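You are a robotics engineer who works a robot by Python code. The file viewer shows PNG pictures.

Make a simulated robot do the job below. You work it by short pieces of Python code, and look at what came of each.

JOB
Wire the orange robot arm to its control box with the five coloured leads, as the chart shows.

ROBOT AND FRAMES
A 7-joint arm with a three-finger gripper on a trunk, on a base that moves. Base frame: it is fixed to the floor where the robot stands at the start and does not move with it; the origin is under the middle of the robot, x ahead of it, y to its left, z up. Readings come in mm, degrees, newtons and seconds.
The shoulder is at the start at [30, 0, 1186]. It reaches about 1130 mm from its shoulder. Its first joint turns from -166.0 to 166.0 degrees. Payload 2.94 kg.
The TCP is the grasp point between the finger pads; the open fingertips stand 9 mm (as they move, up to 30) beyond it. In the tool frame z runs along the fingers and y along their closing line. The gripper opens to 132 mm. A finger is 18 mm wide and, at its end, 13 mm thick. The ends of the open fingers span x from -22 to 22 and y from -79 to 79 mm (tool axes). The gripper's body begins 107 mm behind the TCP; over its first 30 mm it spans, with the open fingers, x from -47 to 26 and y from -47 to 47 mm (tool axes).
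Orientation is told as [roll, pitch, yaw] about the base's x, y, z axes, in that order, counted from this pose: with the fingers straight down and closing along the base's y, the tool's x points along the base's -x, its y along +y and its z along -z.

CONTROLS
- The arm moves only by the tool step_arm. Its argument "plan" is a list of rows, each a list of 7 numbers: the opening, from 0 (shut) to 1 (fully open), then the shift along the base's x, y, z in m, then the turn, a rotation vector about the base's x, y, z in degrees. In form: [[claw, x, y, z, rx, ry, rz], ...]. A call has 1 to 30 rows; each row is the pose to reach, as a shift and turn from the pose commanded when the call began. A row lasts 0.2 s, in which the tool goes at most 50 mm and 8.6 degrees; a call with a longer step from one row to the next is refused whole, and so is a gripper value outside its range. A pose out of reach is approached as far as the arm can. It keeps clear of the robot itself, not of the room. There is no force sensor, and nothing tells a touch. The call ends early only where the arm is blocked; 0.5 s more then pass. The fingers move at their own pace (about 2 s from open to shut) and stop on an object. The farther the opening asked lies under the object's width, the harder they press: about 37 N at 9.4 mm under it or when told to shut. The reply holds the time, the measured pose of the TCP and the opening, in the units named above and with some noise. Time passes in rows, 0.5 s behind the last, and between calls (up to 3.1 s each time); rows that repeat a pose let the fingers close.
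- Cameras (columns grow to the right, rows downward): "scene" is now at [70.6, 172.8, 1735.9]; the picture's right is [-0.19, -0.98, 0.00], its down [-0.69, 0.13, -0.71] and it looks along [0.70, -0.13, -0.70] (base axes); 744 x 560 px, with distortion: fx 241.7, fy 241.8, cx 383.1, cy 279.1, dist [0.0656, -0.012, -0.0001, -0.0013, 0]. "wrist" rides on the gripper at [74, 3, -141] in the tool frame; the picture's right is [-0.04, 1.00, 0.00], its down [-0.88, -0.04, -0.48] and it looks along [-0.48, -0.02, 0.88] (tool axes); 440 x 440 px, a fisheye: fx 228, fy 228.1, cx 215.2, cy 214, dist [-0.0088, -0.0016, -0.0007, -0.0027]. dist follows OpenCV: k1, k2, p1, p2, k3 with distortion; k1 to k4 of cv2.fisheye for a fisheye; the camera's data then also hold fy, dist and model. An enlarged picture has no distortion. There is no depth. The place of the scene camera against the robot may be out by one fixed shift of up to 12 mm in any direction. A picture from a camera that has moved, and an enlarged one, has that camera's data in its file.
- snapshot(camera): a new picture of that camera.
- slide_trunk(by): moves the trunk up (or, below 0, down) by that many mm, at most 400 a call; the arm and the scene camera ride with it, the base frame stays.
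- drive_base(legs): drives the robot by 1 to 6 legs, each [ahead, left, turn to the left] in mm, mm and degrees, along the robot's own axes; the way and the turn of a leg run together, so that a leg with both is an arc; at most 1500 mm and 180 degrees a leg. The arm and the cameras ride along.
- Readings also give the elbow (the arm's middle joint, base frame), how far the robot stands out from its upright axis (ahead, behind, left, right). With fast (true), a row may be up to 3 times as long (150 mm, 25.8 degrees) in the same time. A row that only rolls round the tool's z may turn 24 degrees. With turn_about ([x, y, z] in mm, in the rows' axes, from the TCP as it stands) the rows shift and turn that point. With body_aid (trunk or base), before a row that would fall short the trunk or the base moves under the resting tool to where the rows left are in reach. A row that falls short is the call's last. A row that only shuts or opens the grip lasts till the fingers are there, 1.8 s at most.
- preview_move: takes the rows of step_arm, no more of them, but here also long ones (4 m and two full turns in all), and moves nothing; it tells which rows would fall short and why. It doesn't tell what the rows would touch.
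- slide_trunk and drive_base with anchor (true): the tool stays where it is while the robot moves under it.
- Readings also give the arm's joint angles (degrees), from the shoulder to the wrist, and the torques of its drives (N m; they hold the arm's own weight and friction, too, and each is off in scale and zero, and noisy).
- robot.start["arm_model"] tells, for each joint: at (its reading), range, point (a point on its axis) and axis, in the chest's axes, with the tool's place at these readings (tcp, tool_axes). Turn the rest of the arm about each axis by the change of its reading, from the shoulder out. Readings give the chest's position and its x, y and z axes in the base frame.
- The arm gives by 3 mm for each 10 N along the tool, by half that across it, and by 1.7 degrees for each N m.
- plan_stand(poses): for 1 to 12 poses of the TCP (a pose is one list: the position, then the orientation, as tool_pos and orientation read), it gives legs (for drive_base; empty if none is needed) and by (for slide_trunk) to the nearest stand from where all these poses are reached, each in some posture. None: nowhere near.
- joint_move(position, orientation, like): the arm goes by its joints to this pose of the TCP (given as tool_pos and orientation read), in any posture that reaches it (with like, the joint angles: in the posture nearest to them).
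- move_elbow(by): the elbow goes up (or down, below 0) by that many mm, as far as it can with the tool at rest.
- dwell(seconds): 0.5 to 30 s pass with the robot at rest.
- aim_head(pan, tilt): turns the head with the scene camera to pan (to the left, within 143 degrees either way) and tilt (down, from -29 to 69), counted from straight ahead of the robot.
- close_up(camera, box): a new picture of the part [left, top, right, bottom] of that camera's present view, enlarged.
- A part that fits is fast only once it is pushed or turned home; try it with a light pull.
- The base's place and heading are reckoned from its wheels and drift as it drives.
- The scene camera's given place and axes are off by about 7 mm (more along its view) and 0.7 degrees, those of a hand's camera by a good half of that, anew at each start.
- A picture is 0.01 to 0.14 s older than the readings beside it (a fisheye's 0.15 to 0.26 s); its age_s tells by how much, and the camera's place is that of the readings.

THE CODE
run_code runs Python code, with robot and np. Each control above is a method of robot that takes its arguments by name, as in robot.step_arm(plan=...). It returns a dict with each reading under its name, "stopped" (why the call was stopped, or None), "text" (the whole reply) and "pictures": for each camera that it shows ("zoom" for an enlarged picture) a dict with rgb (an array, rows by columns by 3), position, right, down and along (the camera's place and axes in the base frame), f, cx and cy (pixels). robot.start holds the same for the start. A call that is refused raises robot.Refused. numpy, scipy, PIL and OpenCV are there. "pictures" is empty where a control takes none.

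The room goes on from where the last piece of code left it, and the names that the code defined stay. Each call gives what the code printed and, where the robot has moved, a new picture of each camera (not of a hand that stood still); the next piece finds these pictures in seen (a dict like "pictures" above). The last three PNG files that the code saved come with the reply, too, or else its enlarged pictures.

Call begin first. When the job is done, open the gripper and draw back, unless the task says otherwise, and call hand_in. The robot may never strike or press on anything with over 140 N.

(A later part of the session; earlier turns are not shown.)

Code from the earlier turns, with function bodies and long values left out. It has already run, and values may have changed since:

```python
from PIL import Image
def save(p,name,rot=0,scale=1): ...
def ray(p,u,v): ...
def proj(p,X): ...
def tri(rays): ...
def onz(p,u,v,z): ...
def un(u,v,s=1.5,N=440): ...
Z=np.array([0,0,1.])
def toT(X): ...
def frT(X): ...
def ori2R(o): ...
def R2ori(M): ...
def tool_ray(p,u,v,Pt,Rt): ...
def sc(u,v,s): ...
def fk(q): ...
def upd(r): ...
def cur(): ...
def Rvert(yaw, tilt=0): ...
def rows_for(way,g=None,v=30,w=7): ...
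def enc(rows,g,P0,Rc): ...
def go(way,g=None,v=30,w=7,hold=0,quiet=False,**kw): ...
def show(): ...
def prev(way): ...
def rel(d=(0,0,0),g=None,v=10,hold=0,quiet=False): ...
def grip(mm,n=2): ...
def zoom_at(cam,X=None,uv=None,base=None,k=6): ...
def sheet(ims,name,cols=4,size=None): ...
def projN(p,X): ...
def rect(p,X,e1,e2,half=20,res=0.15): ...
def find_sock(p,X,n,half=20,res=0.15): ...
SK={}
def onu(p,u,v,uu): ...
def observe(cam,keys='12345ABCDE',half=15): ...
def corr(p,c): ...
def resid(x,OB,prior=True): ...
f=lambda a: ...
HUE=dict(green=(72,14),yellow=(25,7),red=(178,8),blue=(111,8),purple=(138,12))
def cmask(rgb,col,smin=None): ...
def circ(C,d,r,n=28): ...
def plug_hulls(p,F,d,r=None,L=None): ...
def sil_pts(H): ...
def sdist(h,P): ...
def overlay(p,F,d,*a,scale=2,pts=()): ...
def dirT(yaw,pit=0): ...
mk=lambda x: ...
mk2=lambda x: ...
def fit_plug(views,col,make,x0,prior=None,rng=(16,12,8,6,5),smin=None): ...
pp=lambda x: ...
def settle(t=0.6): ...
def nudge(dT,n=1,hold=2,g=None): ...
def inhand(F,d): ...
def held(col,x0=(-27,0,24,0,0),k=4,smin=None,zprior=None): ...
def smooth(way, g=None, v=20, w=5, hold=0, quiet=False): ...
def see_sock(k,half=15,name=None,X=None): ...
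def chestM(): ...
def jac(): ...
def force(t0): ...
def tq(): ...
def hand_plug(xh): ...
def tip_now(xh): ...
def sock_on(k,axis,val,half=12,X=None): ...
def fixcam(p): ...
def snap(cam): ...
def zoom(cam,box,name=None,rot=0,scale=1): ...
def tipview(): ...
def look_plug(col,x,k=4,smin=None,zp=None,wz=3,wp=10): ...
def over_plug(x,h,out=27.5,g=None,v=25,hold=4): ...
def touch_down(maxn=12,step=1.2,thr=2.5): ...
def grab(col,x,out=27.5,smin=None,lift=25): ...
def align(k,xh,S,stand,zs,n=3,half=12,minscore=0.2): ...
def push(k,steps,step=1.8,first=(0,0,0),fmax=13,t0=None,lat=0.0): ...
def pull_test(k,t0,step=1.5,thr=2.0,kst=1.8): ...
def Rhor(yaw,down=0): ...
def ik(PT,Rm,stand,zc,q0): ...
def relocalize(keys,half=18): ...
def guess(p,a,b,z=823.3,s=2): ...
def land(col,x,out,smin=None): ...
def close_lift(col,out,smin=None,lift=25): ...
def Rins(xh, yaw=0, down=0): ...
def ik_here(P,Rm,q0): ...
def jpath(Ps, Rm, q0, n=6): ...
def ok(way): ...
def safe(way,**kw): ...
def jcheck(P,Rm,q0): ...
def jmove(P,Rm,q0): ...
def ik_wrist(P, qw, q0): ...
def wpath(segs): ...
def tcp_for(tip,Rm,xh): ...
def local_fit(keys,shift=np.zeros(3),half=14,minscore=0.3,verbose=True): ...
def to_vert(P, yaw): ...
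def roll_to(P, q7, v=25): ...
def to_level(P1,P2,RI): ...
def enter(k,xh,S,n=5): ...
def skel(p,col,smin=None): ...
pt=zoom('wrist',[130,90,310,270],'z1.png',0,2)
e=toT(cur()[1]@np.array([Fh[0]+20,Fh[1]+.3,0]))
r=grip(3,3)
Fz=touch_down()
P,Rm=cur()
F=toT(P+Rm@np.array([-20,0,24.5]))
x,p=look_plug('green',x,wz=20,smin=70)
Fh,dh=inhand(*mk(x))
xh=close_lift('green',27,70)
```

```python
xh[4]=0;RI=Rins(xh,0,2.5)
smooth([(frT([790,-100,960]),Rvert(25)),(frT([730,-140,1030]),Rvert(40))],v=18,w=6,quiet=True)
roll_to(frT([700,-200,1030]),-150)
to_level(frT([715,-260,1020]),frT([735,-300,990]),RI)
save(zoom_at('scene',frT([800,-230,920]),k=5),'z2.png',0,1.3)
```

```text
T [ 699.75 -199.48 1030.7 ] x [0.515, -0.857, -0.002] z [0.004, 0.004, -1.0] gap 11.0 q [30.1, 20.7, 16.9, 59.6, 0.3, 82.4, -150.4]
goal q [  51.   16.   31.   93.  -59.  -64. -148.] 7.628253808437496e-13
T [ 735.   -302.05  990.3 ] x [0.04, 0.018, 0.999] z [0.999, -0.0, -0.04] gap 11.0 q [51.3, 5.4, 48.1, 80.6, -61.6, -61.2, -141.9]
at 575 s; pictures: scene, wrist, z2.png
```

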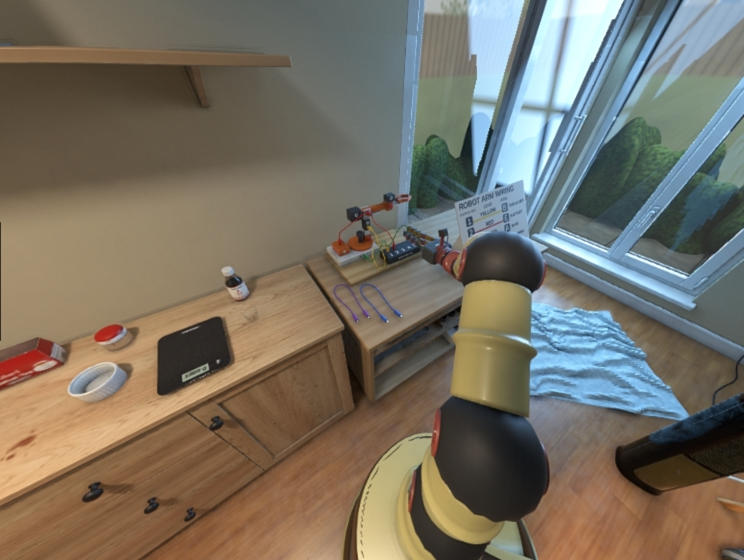

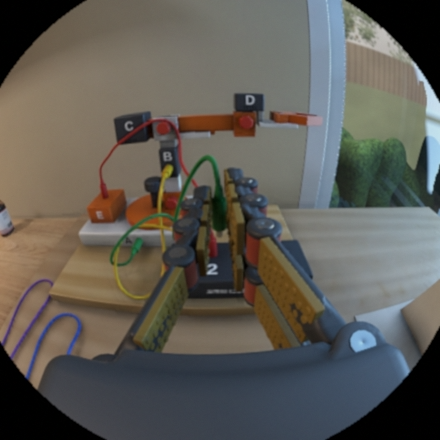

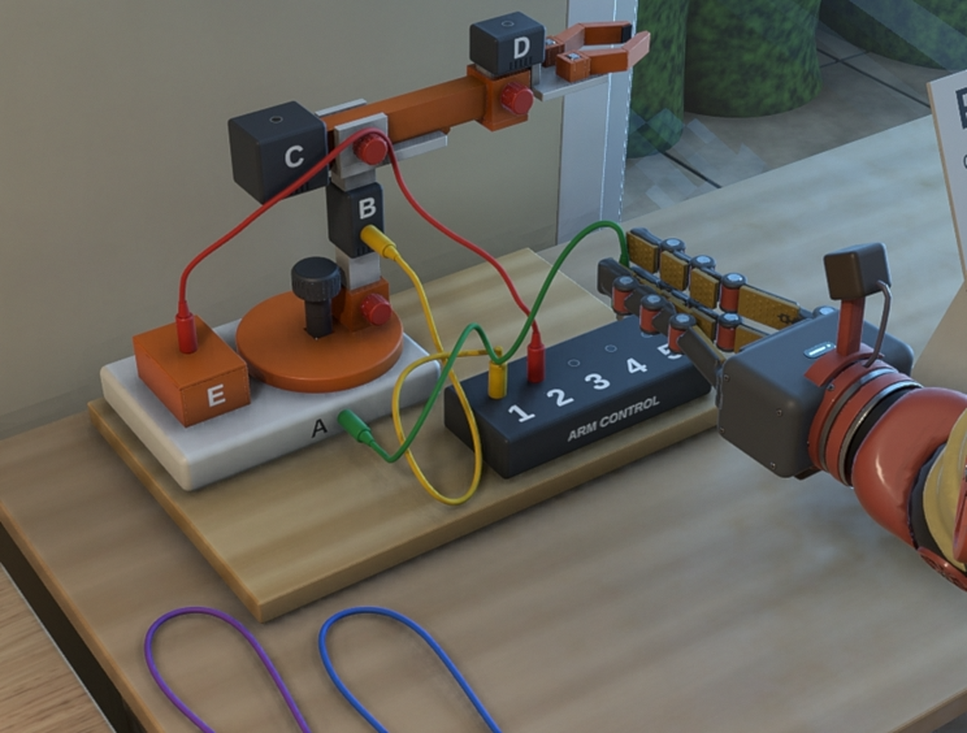

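```python
sh=frT([2.4,-4.6,1.4])
safe([(tcp_for(SK['3']+sh+Z*55,RI,xh),RI),(tcp_for(SK['3']+sh+Z*25,RI,xh),RI)],v=14,hold=5)
sh3,tl=local_fit('345',sh)
xh2,ph,mkh=held('green',x0=xh,zprior=25,smin=70)
p=zoom_at('wrist',SK['3']+sh+Z*15,k=4)
P,Rm=cur();F,d=hand_plug(xh);overlay(p,P+Rm@F,Rm@d,pts=[SK['3']+sh3]).save('z1.png')
save(zoom_at('scene',frT([820,-260,920]),k=6),'z2.png',0,1.3)
```

```text
T [ 804.39 -323.42  933.9 ] x [0.04, 0.017, 0.999] z [0.999, -0.0, -0.04] gap 11.0 q [47.6, 17.8, 47.1, 69.6, -58.0, -59.2, -143.9]
3 0.94; 4 0.06; 5 0.09; shift [ 3.03 -4.54  2.09] rot [0. 0. 0.] sd [3.29 1.74 3.35] res 0.0
held [-25.88  -0.21  25.06  -0.99   1.18] 1.17 [135]
at 579 s; pictures: scene, wrist, z1.png, z2.png
```

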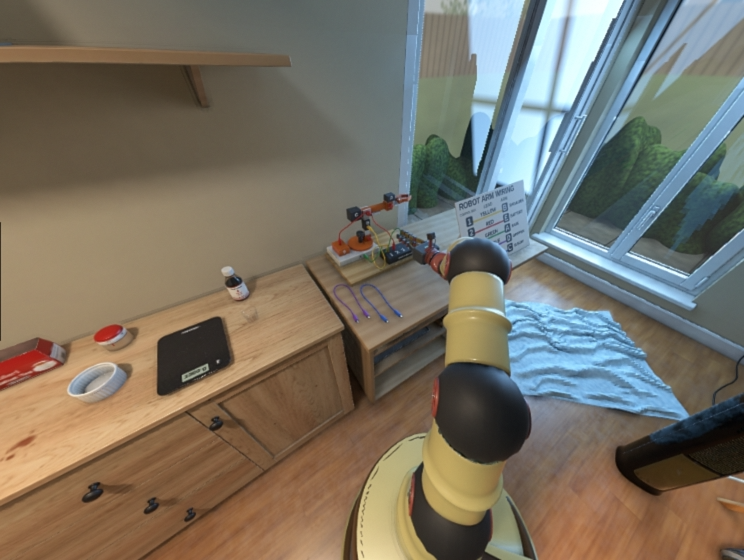

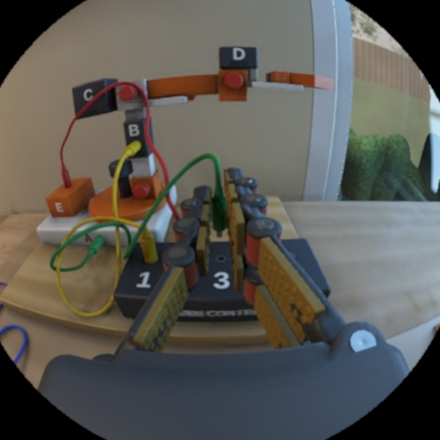

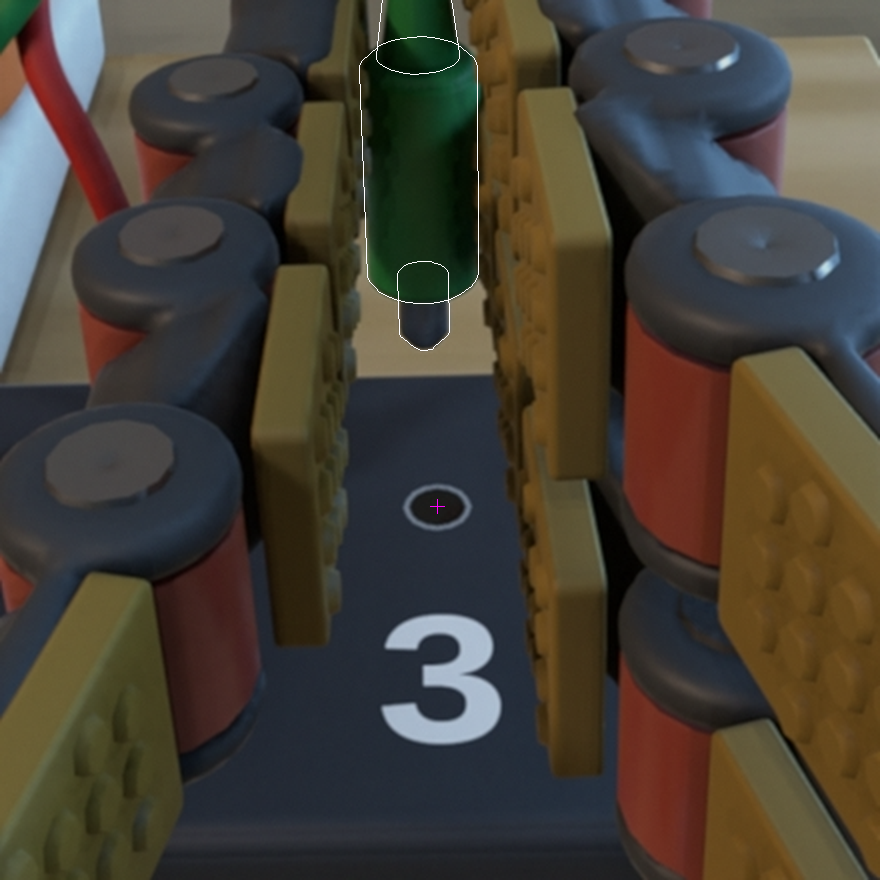

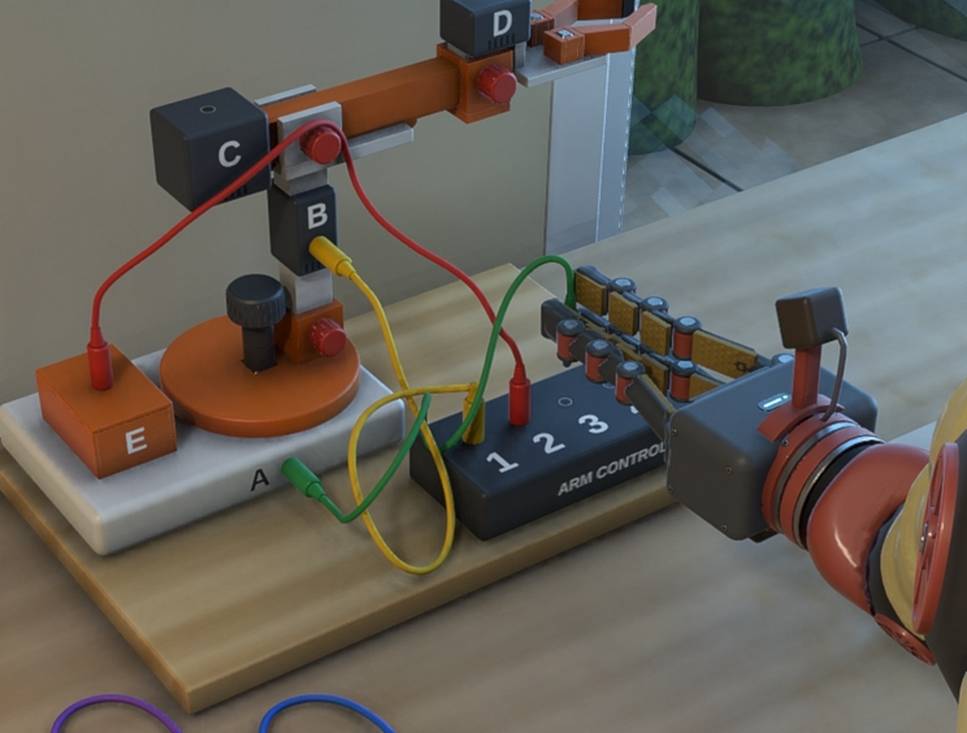

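```python
xh=np.array([-25.9,-0.25,25,-1.0,0])
t0=enter('3',xh,SK['3']+frT([3,-4.6,1.5]))
```

```text
sock [ 828.32 -324.44  873.93] 0.9 tip [ 827.97 -323.63  898.03] move [  0.35  -0.81 -19.1 ]
[ 828.02 -323.54  873.93] 0.82 [ 1.   -0.89 -4.6 ]
0 [ 804.87 -326.08  913.9 ] F [-0.6   0.15  0.45]
1 [ 804.   -323.09  910.4 ] F [-0.7   0.02  0.42]
2 [ 804.62 -324.46  910.4 ] F [-0.35 -0.18  0.46]
3 [ 803.75 -324.78  909.9 ] F [-1.41  0.41  0.85]
4 [ 803.32 -323.29  907.5 ] F [-0.5   1.49  2.51]
at 584 s; pictures: scene, wrist, z1.png
```

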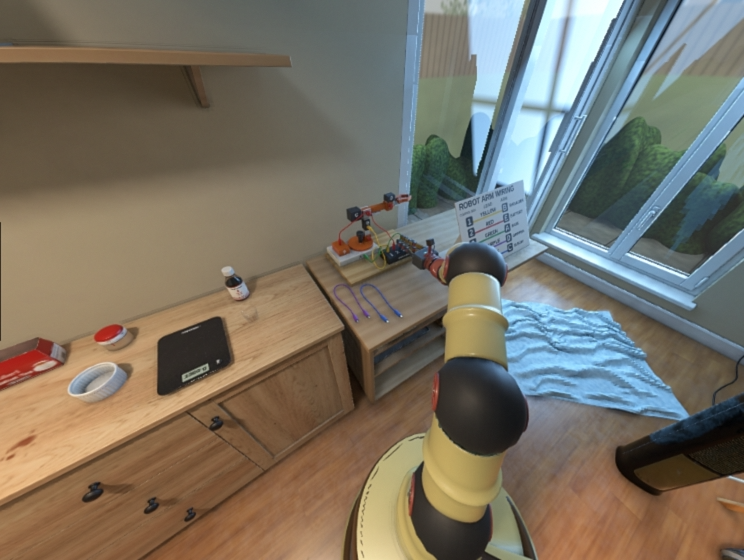

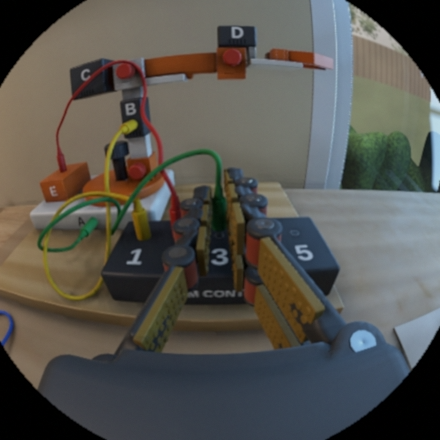

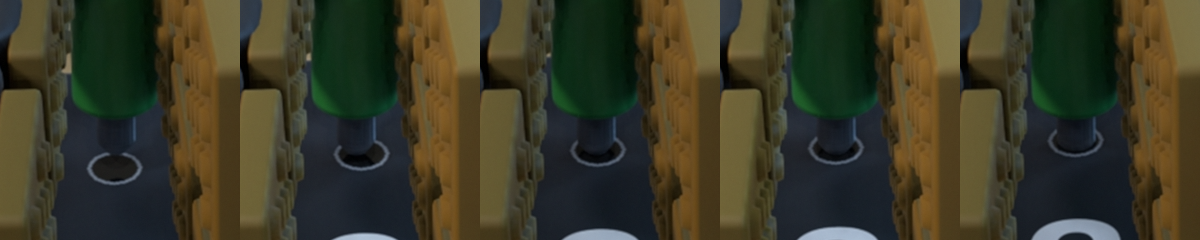

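```python
push('3',12,step=1.6,t0=t0,fmax=13,first=(-0.2,0.4,0))
```

```text
0 [ 805.17 -324.08  907.1 ] F [2.14 0.46 4.27]
1 [ 803.77 -322.06  905.9 ] F [0.58 0.78 5.32]
2 [ 803.77 -322.06  905.5 ] F [0.41 0.77 6.59]
3 [ 802.96 -323.32  905.9 ] F [2.03 2.31 7.7 ]
4 [ 804.64 -323.79  903.9 ] F [0.11 1.99 9.47]
5 [ 803.45 -323.47  901.7 ] F [1.82 1.43 7.57]
6 [ 804.89 -324.38  900.4 ] F [-0.15  1.4   9.18]
7 [ 804.84 -324.47  900.3 ] F [-1.81  2.95 11.79]
8 [ 804.84 -324.47  900.3 ] F [-2.25  3.72 13.26]
at 590 s; pictures: scene, wrist, z1.png
```

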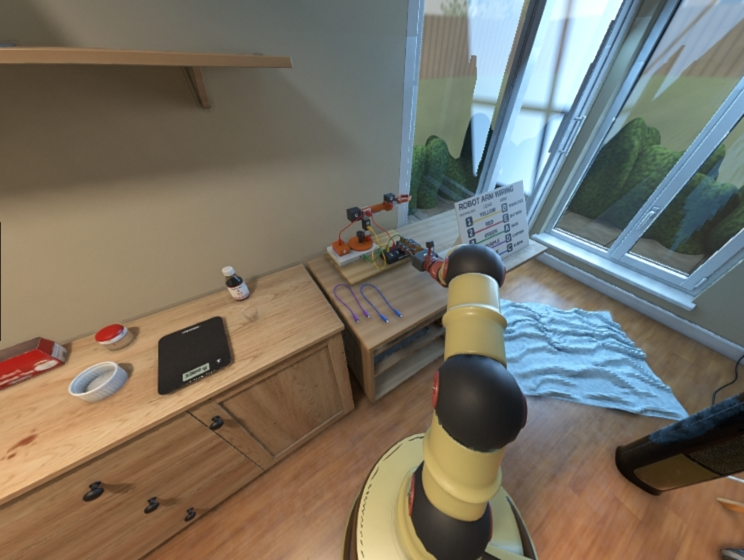

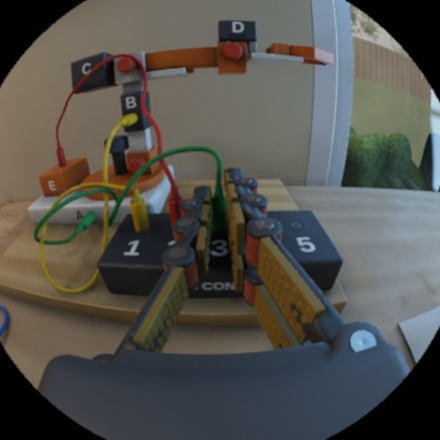

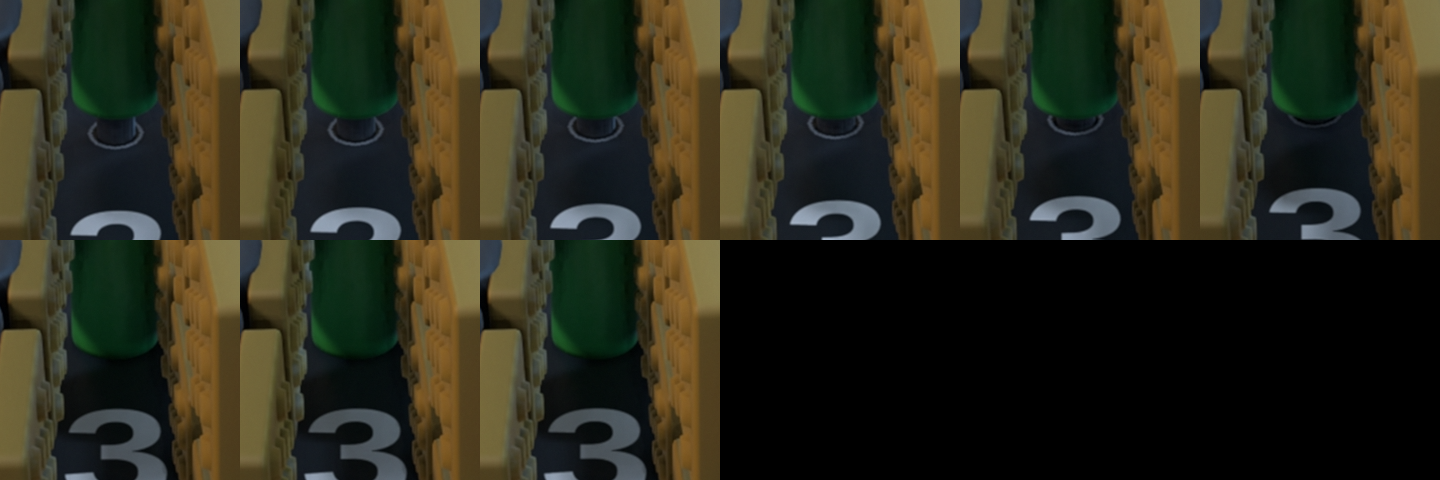

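```python
pull_test('3',t0,step=1.3,thr=1.5,kst=1.4)
grip(18,3)
nudge([-40,0,2],n=4,hold=0);nudge([-50,0,15],n=3,hold=0);nudge([0,0,70],n=3,hold=3)
save(zoom_at('scene',frT([850,-250,930]),k=5),'z2.png',0,1.3)
nudge([0,30,45],n=2,hold=0)
to_vert(frT([670,-200,1040]),0)
go([(frT([690,-70,990]),Rvert(0))],g=1,hold=4)
pt=zoom('wrist',[110,20,330,240],'z1.png',0,2)
```

```text
pull 2.6 N, moved 0.4
left [-1.43 -0.11  3.4 ] moved 0.3
goal q [ 31.  17.  20.  60.  -0.  84. -30.]
T [ 671.04 -198.99 1040.9 ] x [-1.0, -0.003, 0.0] z [-0.0, 0.002, -1.0] gap 17.4 q [31.1, 15.9, 19.8, 62.0, 0.1, 82.2, -30.5]
T [689.96 -68.46 989.7 ] x [-1.0, 0.005, -0.003] z [0.003, -0.004, -1.0] gap 131.8 q [19.6, 8.8, 25.2, 72.3, -0.1, 73.3, -18.4]
at 616 s; pictures: scene, wrist, z2.png, z1.png
```

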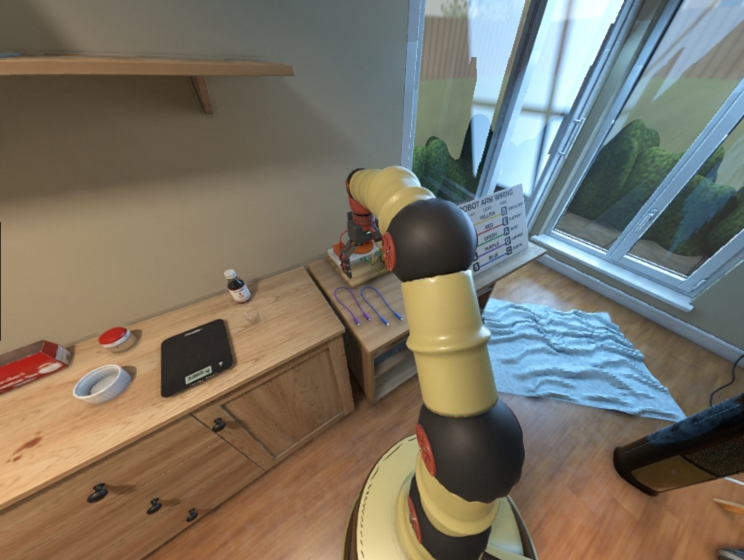

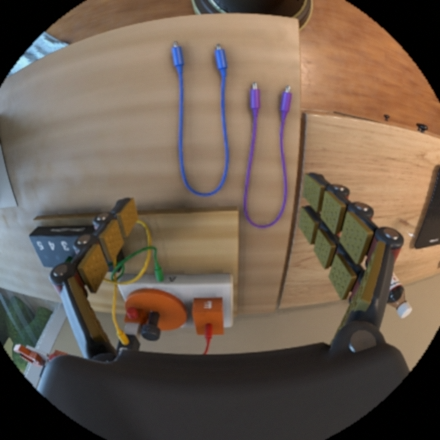

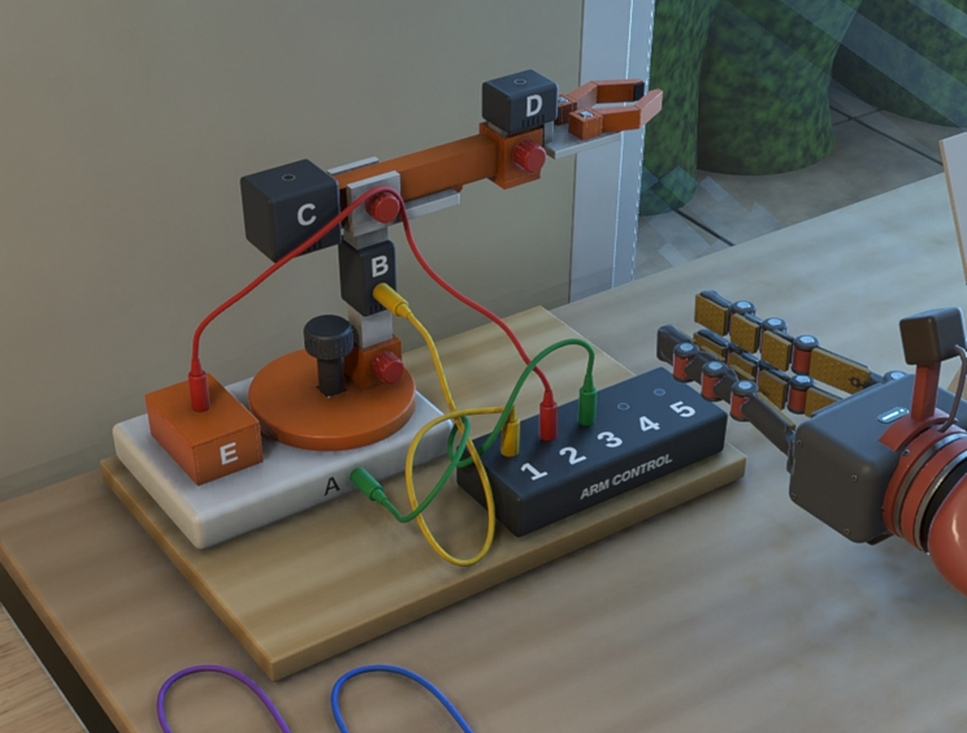

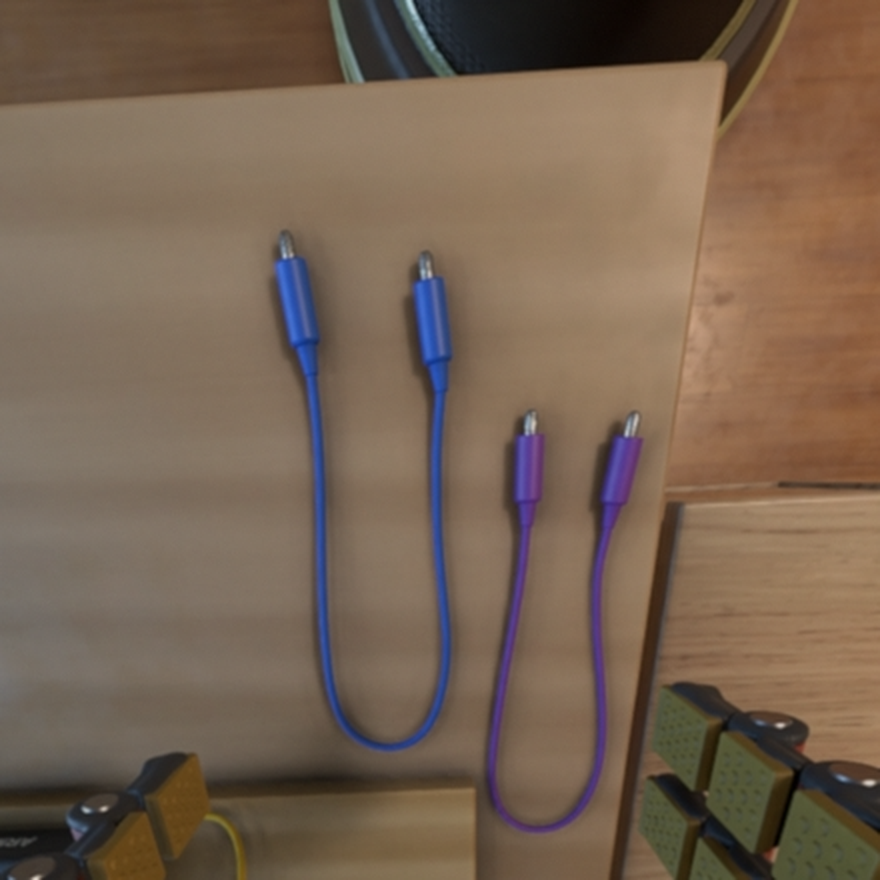

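```python
x=guess(pt,(530,438),(527,505));print(x,guess(pt,(628,441),(615,507)))
xb=guess(pt,(290,263),(305,345));print(xb,guess(pt,(428,283),(437,361)))
if x[3]>0:x[3]-=360
grip(26,1)
Pp=frT(x[:3])-dirT(x[3])*27;Pp[2]=960
for yw in (-60,-120,x[3]): go([(Pp,Rvert(yw))],w=8.5,quiet=True)
over_plug(x,65)
x,p=look_plug('purple',x,zp=823.7,wz=20);overlay(p,*mk(x)).save('z1.png');show()
```

```text
[605.77 -16.1  823.3  179.45   0.  ] [609.1   26.6  823.3  173.88   0.  ]
[ 543.11 -111.22  823.3  -175.12    0.  ] [ 551.76  -58.23  823.3  -173.83    0.  ]
plug [ 603.04  -18.31  823.7  -180.17   -0.01] 0.17 [95]
T [634.58 -14.96 890.3 ] x [1.0, -0.014, 0.002] z [0.002, 0.002, -1.0] gap 25.5 q [16.2, 0.6, 33.1, 87.8, 0.2, 58.2, 165.3]
at 626 s; pictures: scene, wrist, z1.png
```

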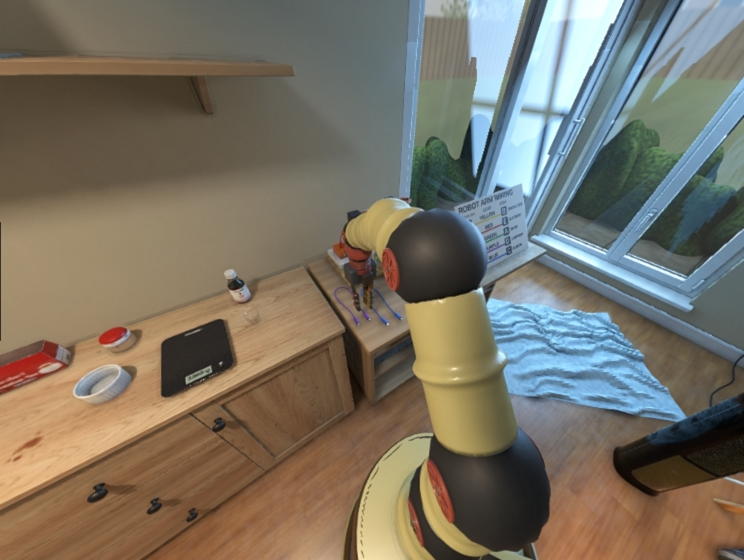

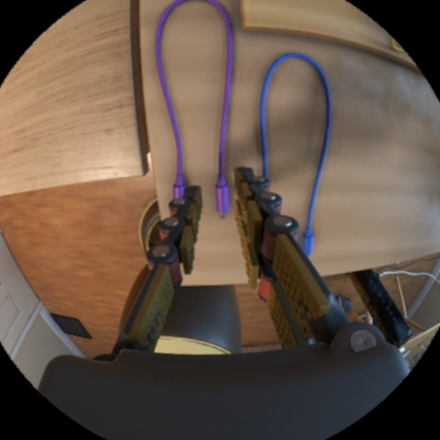

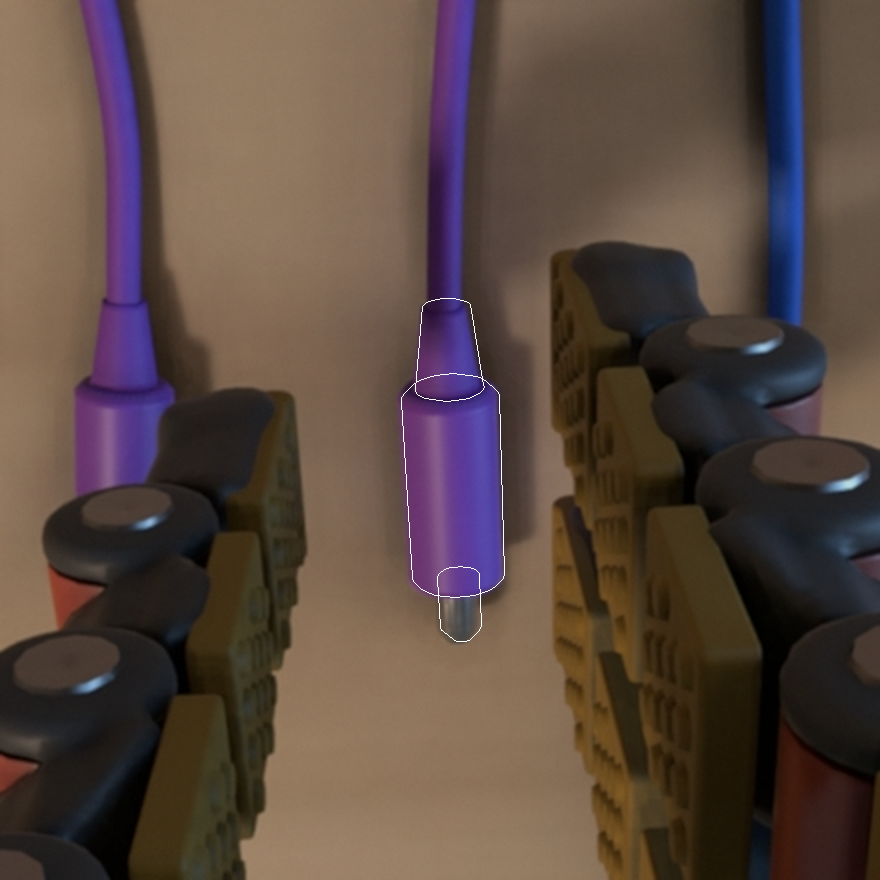

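```python
HUE['purple']=(140,20)
xh=grab('purple',x,out=26,smin=70)
```

```text
plug [ 604.39  -18.15  824.07 -180.39    0.02] 0.59 [199]
corr [0.34 0.79 0.  ]
touch 4 [626.51 -20.11 849.  ] 6.2
plug [ 604.34  -18.29  824.81 -180.4     0.02] 0.61 [193]
in hand before closing [-23.83  -1.67  25.45]
gap 11.6
gap 11.6
held [-23.36  -0.21  25.08  -1.29   0.41] 1.3 [191]
at 635 s; pictures: scene, wrist, z1.png
```

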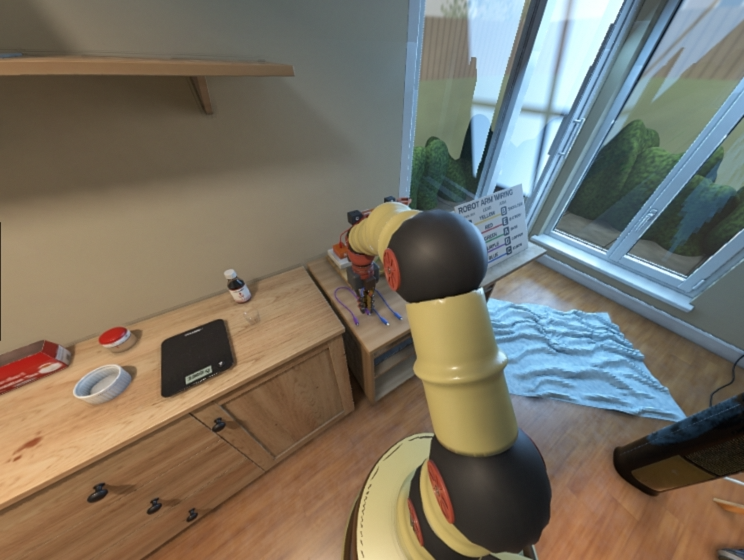

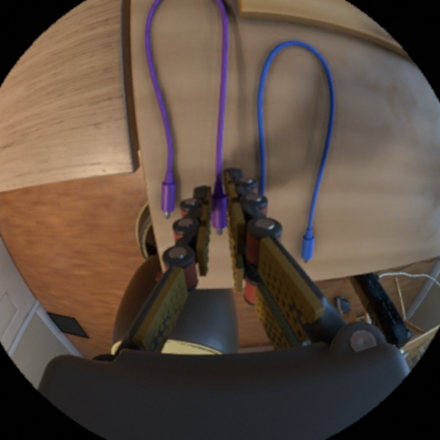

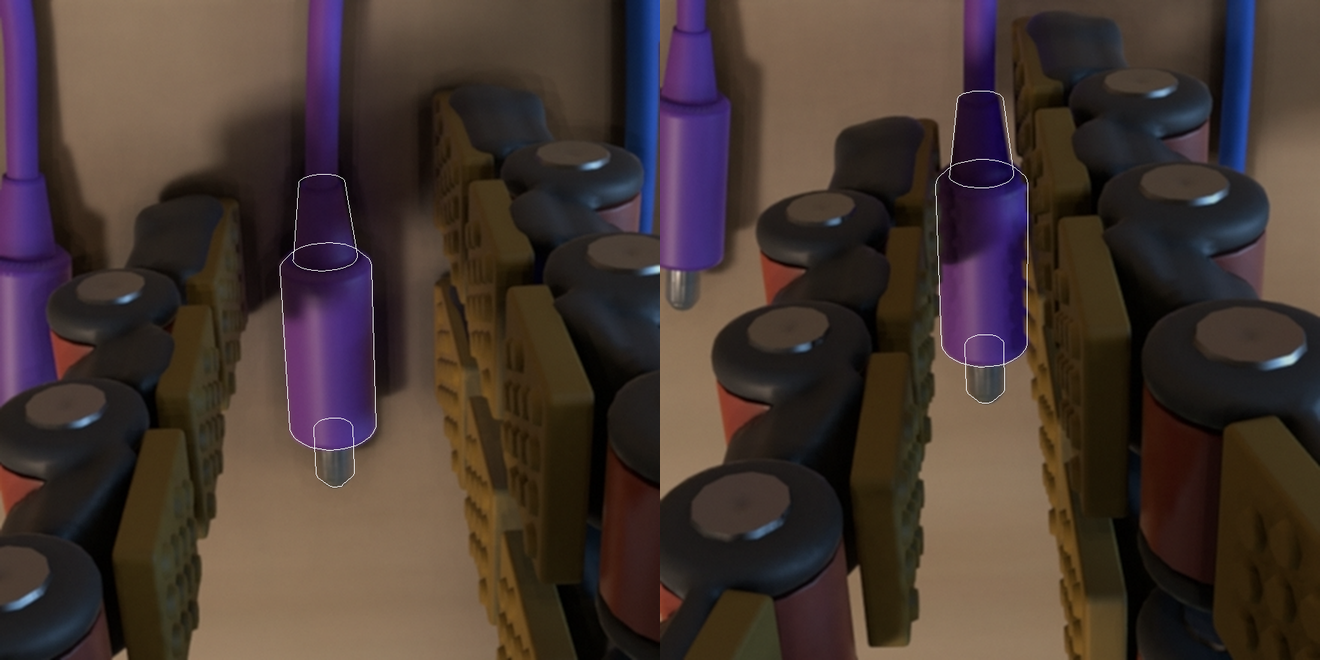

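```python
def regrip(col,x,out,smin,drop=20):
    nudge([0,0,-drop],n=3,hold=1)
    Fz=touch_down();nudge([0,0,Fz*0.3],hold=1)
    grip(22,3)
    for it in range(3):
        P,Rm=cur();x[:3]=toT(P+Rm@np.array([-24.5,0,24.5]))
        x,p=look_plug(col,x,wz=20,smin=smin);Fh,dh=inhand(*mk(x));print(Fh,dh)
        assert abs(Fh[1])<5.5 and abs(dh[1])<0.25
        if abs(Fh[0]+out)<1.0:break
        nudge(toT(Rm@np.array([Fh[0]+out,Fh[1]+.4,0])),n=2,hold=3)
    return close_lift(col,out,smin)
xh=regrip('purple',x,26.8,70)
```

```text
touch 5 [627.83 -19.58 848.7 ] 3.1
plug [ 606.04  -20.18  823.63 -180.71    0.02] 0.74 [195]
[-22.71   0.2   24.47] [-1.   -0.01 -0.  ]
plug [ 605.78  -18.43  824.18 -180.78    0.01] 0.63 [191]
[-25.31  -0.16  24.47] [-1.   -0.01  0.  ]
plug [ 606.29  -19.99  824.97 -180.8     0.02] 0.42 [184]
[-27.71  -0.72  24.48] [-1.   -0.01  0.  ]
gap 11.6
gap 11.6
held [-29.53  -0.68  25.06  -2.37   0.23] 1.06 [199]
at 647 s; pictures: scene, wrist, z1.png
```

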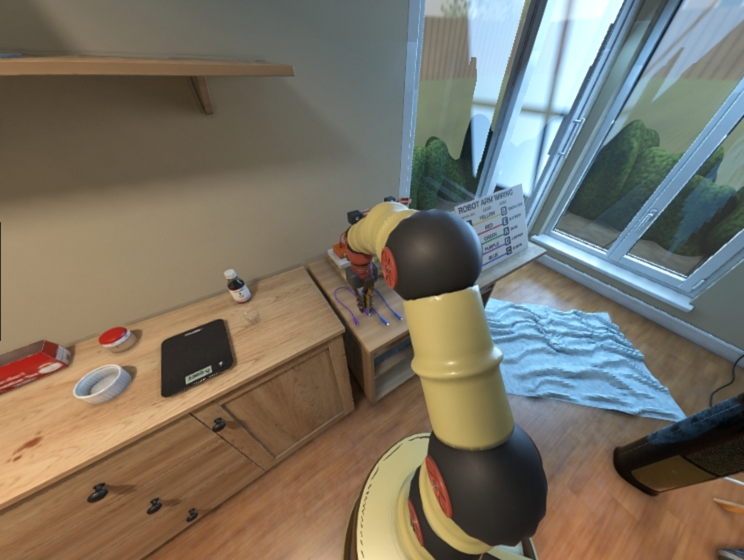

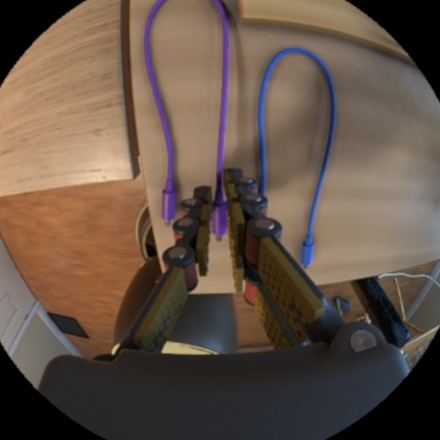

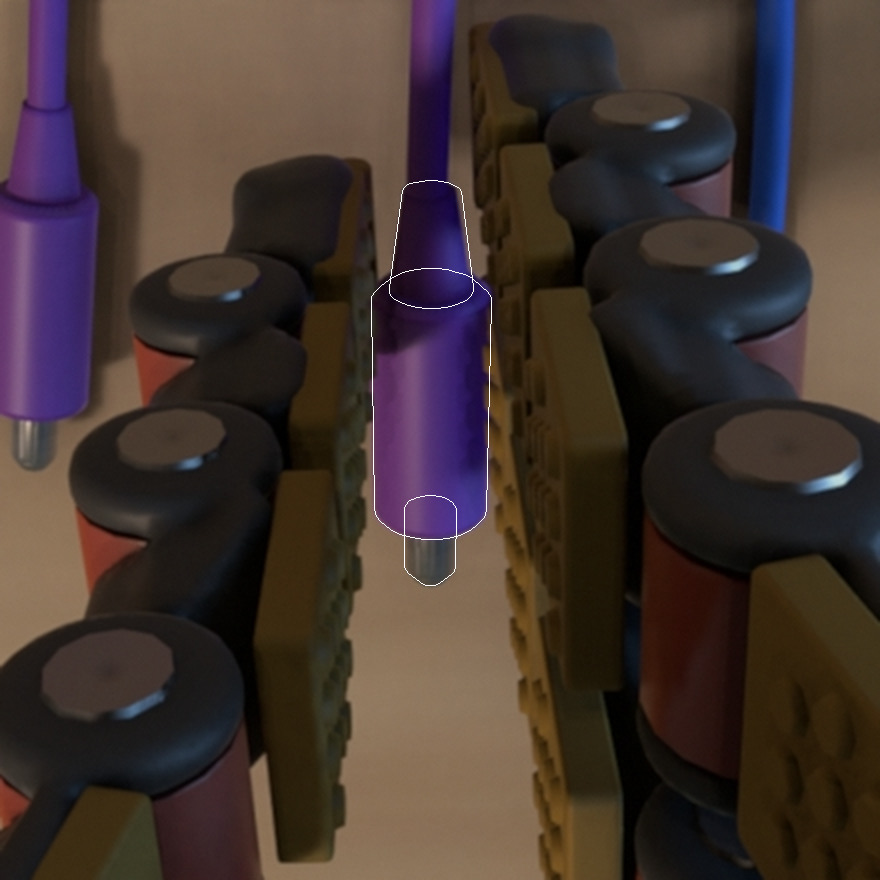

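```python
xh[4]=0;xh[3]=-2;RI=Rins(xh,0,2)
safe([(frT([630,-15,1100]),Rvert(-178)),(frT([610,-10,1220]),Rvert(-178)),(frT([610,-15,1275]),Rvert(-178))],v=18,hold=5)
safe([(frT([615,-200,1275]),Rvert(-178))],v=15,hold=3)
save(zoom_at('scene',frT([640,-200,1050]),k=3),'z1.png',0,1.2)
```

```text
T [ 612.04  -14.67 1275.7 ] x [1.0, 0.031, 0.003] z [0.004, -0.003, -1.0] gap 11.6 q [16.6, 8.2, 6.9, 57.1, -0.1, 107.4, 162.4]
T [ 613.8  -200.16 1275.2 ] x [0.999, 0.04, 0.002] z [0.002, 0.0, -1.0] gap 11.6 q [34.1, 25.3, 1.0, 39.3, 0.1, 114.2, 144.4]
at 659 s; pictures: scene, wrist, z1.png
```

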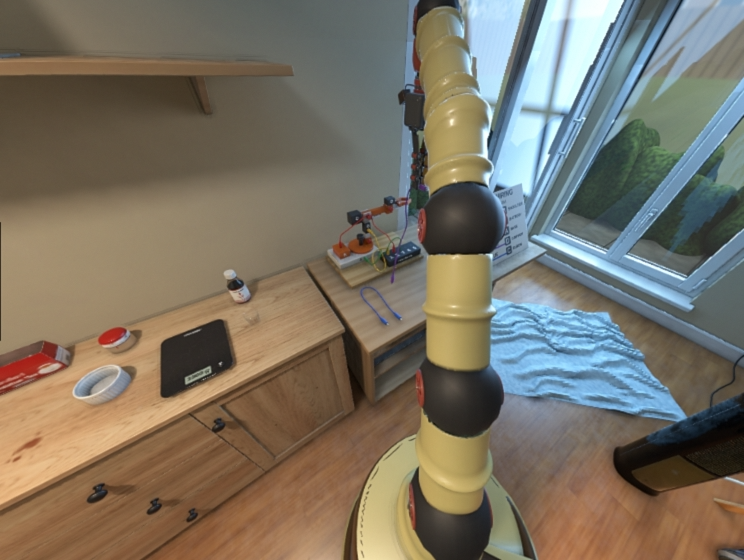

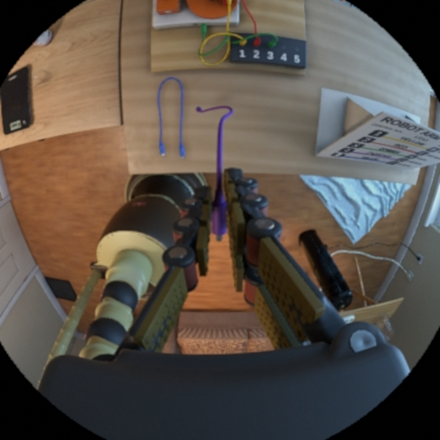

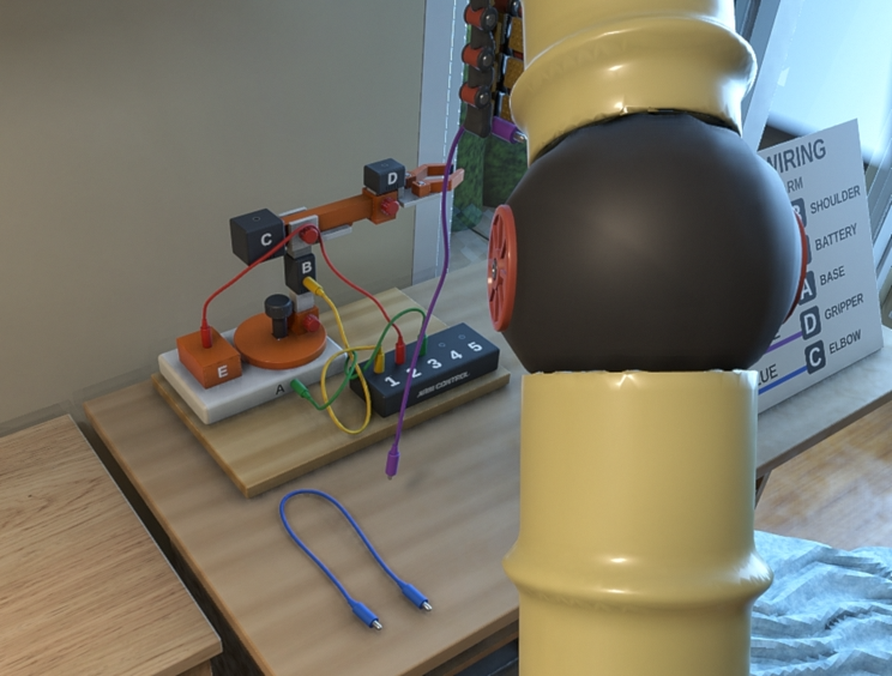

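```python
safe([(frT([590,-210,1268]),Rvert(-178))],v=12,quiet=True)
roll_to(frT([590,-210,1268]),-150)
to_level(frT([640,-230,1255]),frT([660,-240,1240]),RI)
settle(2.5)
ps=zoom_at('scene',frT([680,-240,1030]),k=2.8);save(ps,'z1.png',0,1.3)
```

```text
T [ 588.29 -210.44 1267.8 ] x [0.413, -0.911, 0.003] z [0.003, -0.002, -1.0] gap 11.6 q [36.2, 20.4, 2.9, 45.9, 0.1, 110.4, -150.1]
goal q [  54.  -12.   31.   94.  -76.  -55. -119.] 2.2682125879559643e-12
T [ 661.48 -240.87 1239.9 ] x [0.039, 0.038, 0.999] z [0.999, -0.002, -0.039] gap 11.3 q [53.7, -12.6, 29.6, 93.6, -77.3, -54.7, -116.2]
at 686 s; pictures: scene, wrist, z1.png
```

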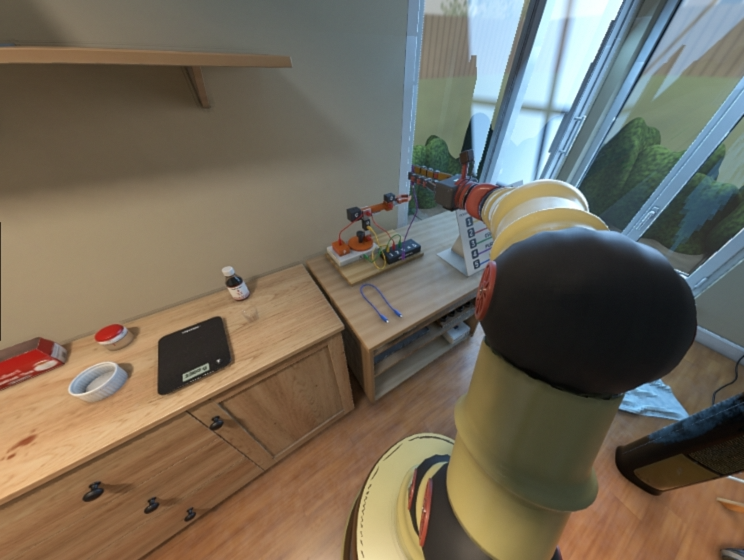

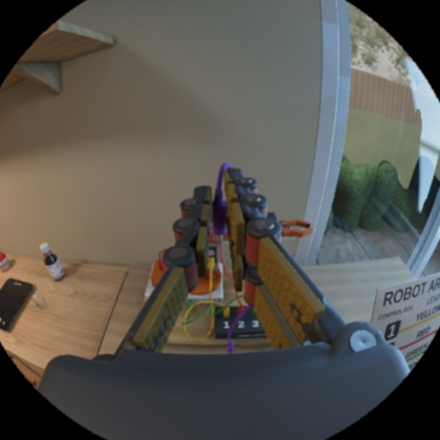

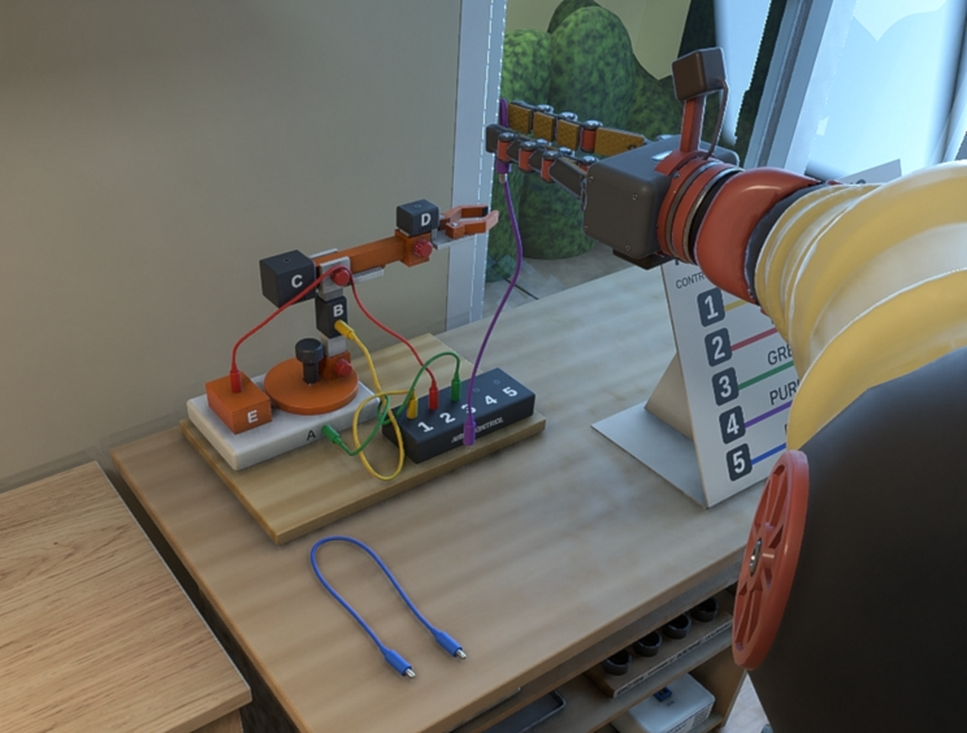

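```python
ps=zoom_at('scene',frT([730,-265,900]),k=6);pw=zoom('wrist',[195,295,270,370])
sheet([Image.fromarray(ps['rgb']),Image.fromarray(pw['rgb'])],'z1.png',2)
def lowest(p,col):
    m=cmask(p['rgb'],col,70)>.5;ys,xs=np.nonzero(m);j=ys>=ys.max()-12;return xs[j].mean(),ys[j].mean()
a,b=lowest(ps,'purple'),lowest(pw,'purple');print(a,b)
X,e=tri([ray(ps,*a),ray(pw,*b)]);print(toT(X),e,toT(X-cur()[0]))
```

```text
(np.float64(372.95238095238096), np.float64(289.35930735930737)) (np.float64(200.79007633587787), np.float64(303.6832061068702))
[ 726.35 -263.73  893.53] [1.04, 1.04] [  64.87  -22.86 -346.37]
at 686 s; pictures: z1.png
```

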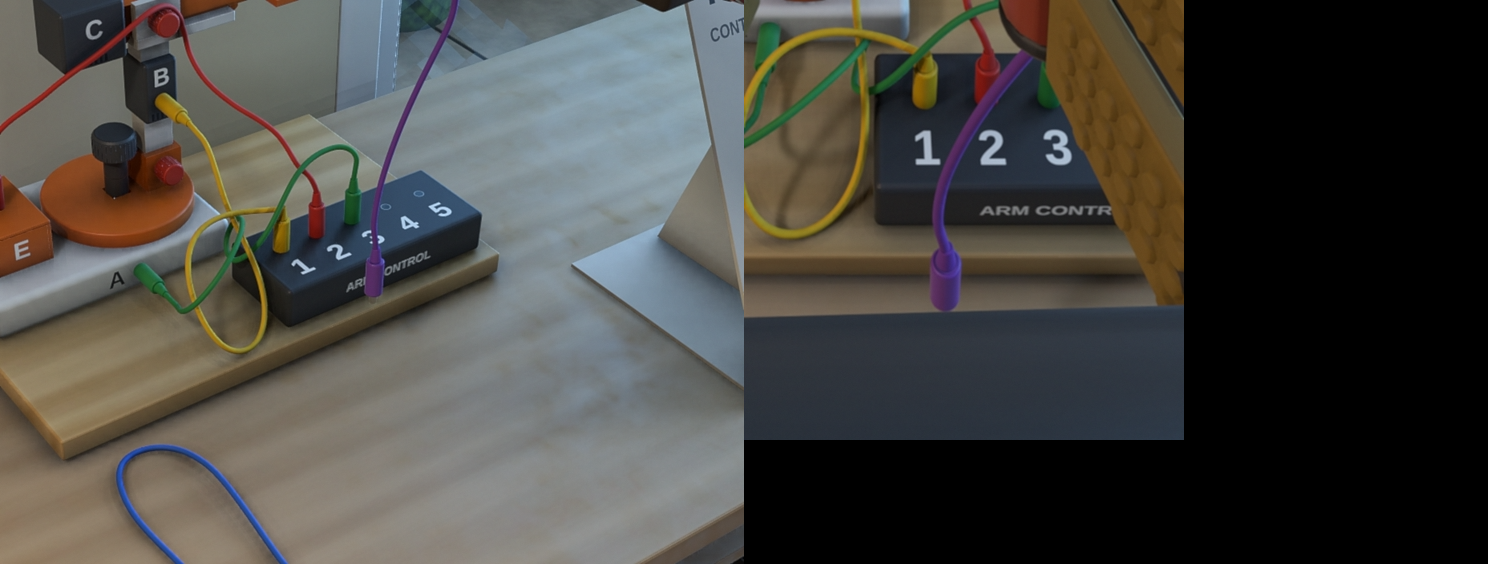

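```python
safe([(frT([605,-217,1200]),RI)],v=8,hold=6,quiet=True);settle(1.5)
safe([(frT([605,-217,1168]),RI),(frT([628,-262,1145]),RI),(frT([675,-345,1060]),RI),(frT([735,-360,995]),RI)],v=11,hold=3)
save(zoom_at('scene',frT([750,-310,920]),k=4.5),'z2.png',0,1.3)
```

```text
T [ 733.21 -361.77  994.3 ] x [0.031, 0.035, 0.999] z [1.0, 0.001, -0.031] gap 11.3 q [55.1, 14.1, 40.8, 76.9, -65.6, -63.1, -139.3]
at 699 s; pictures: scene, wrist, z2.png
```

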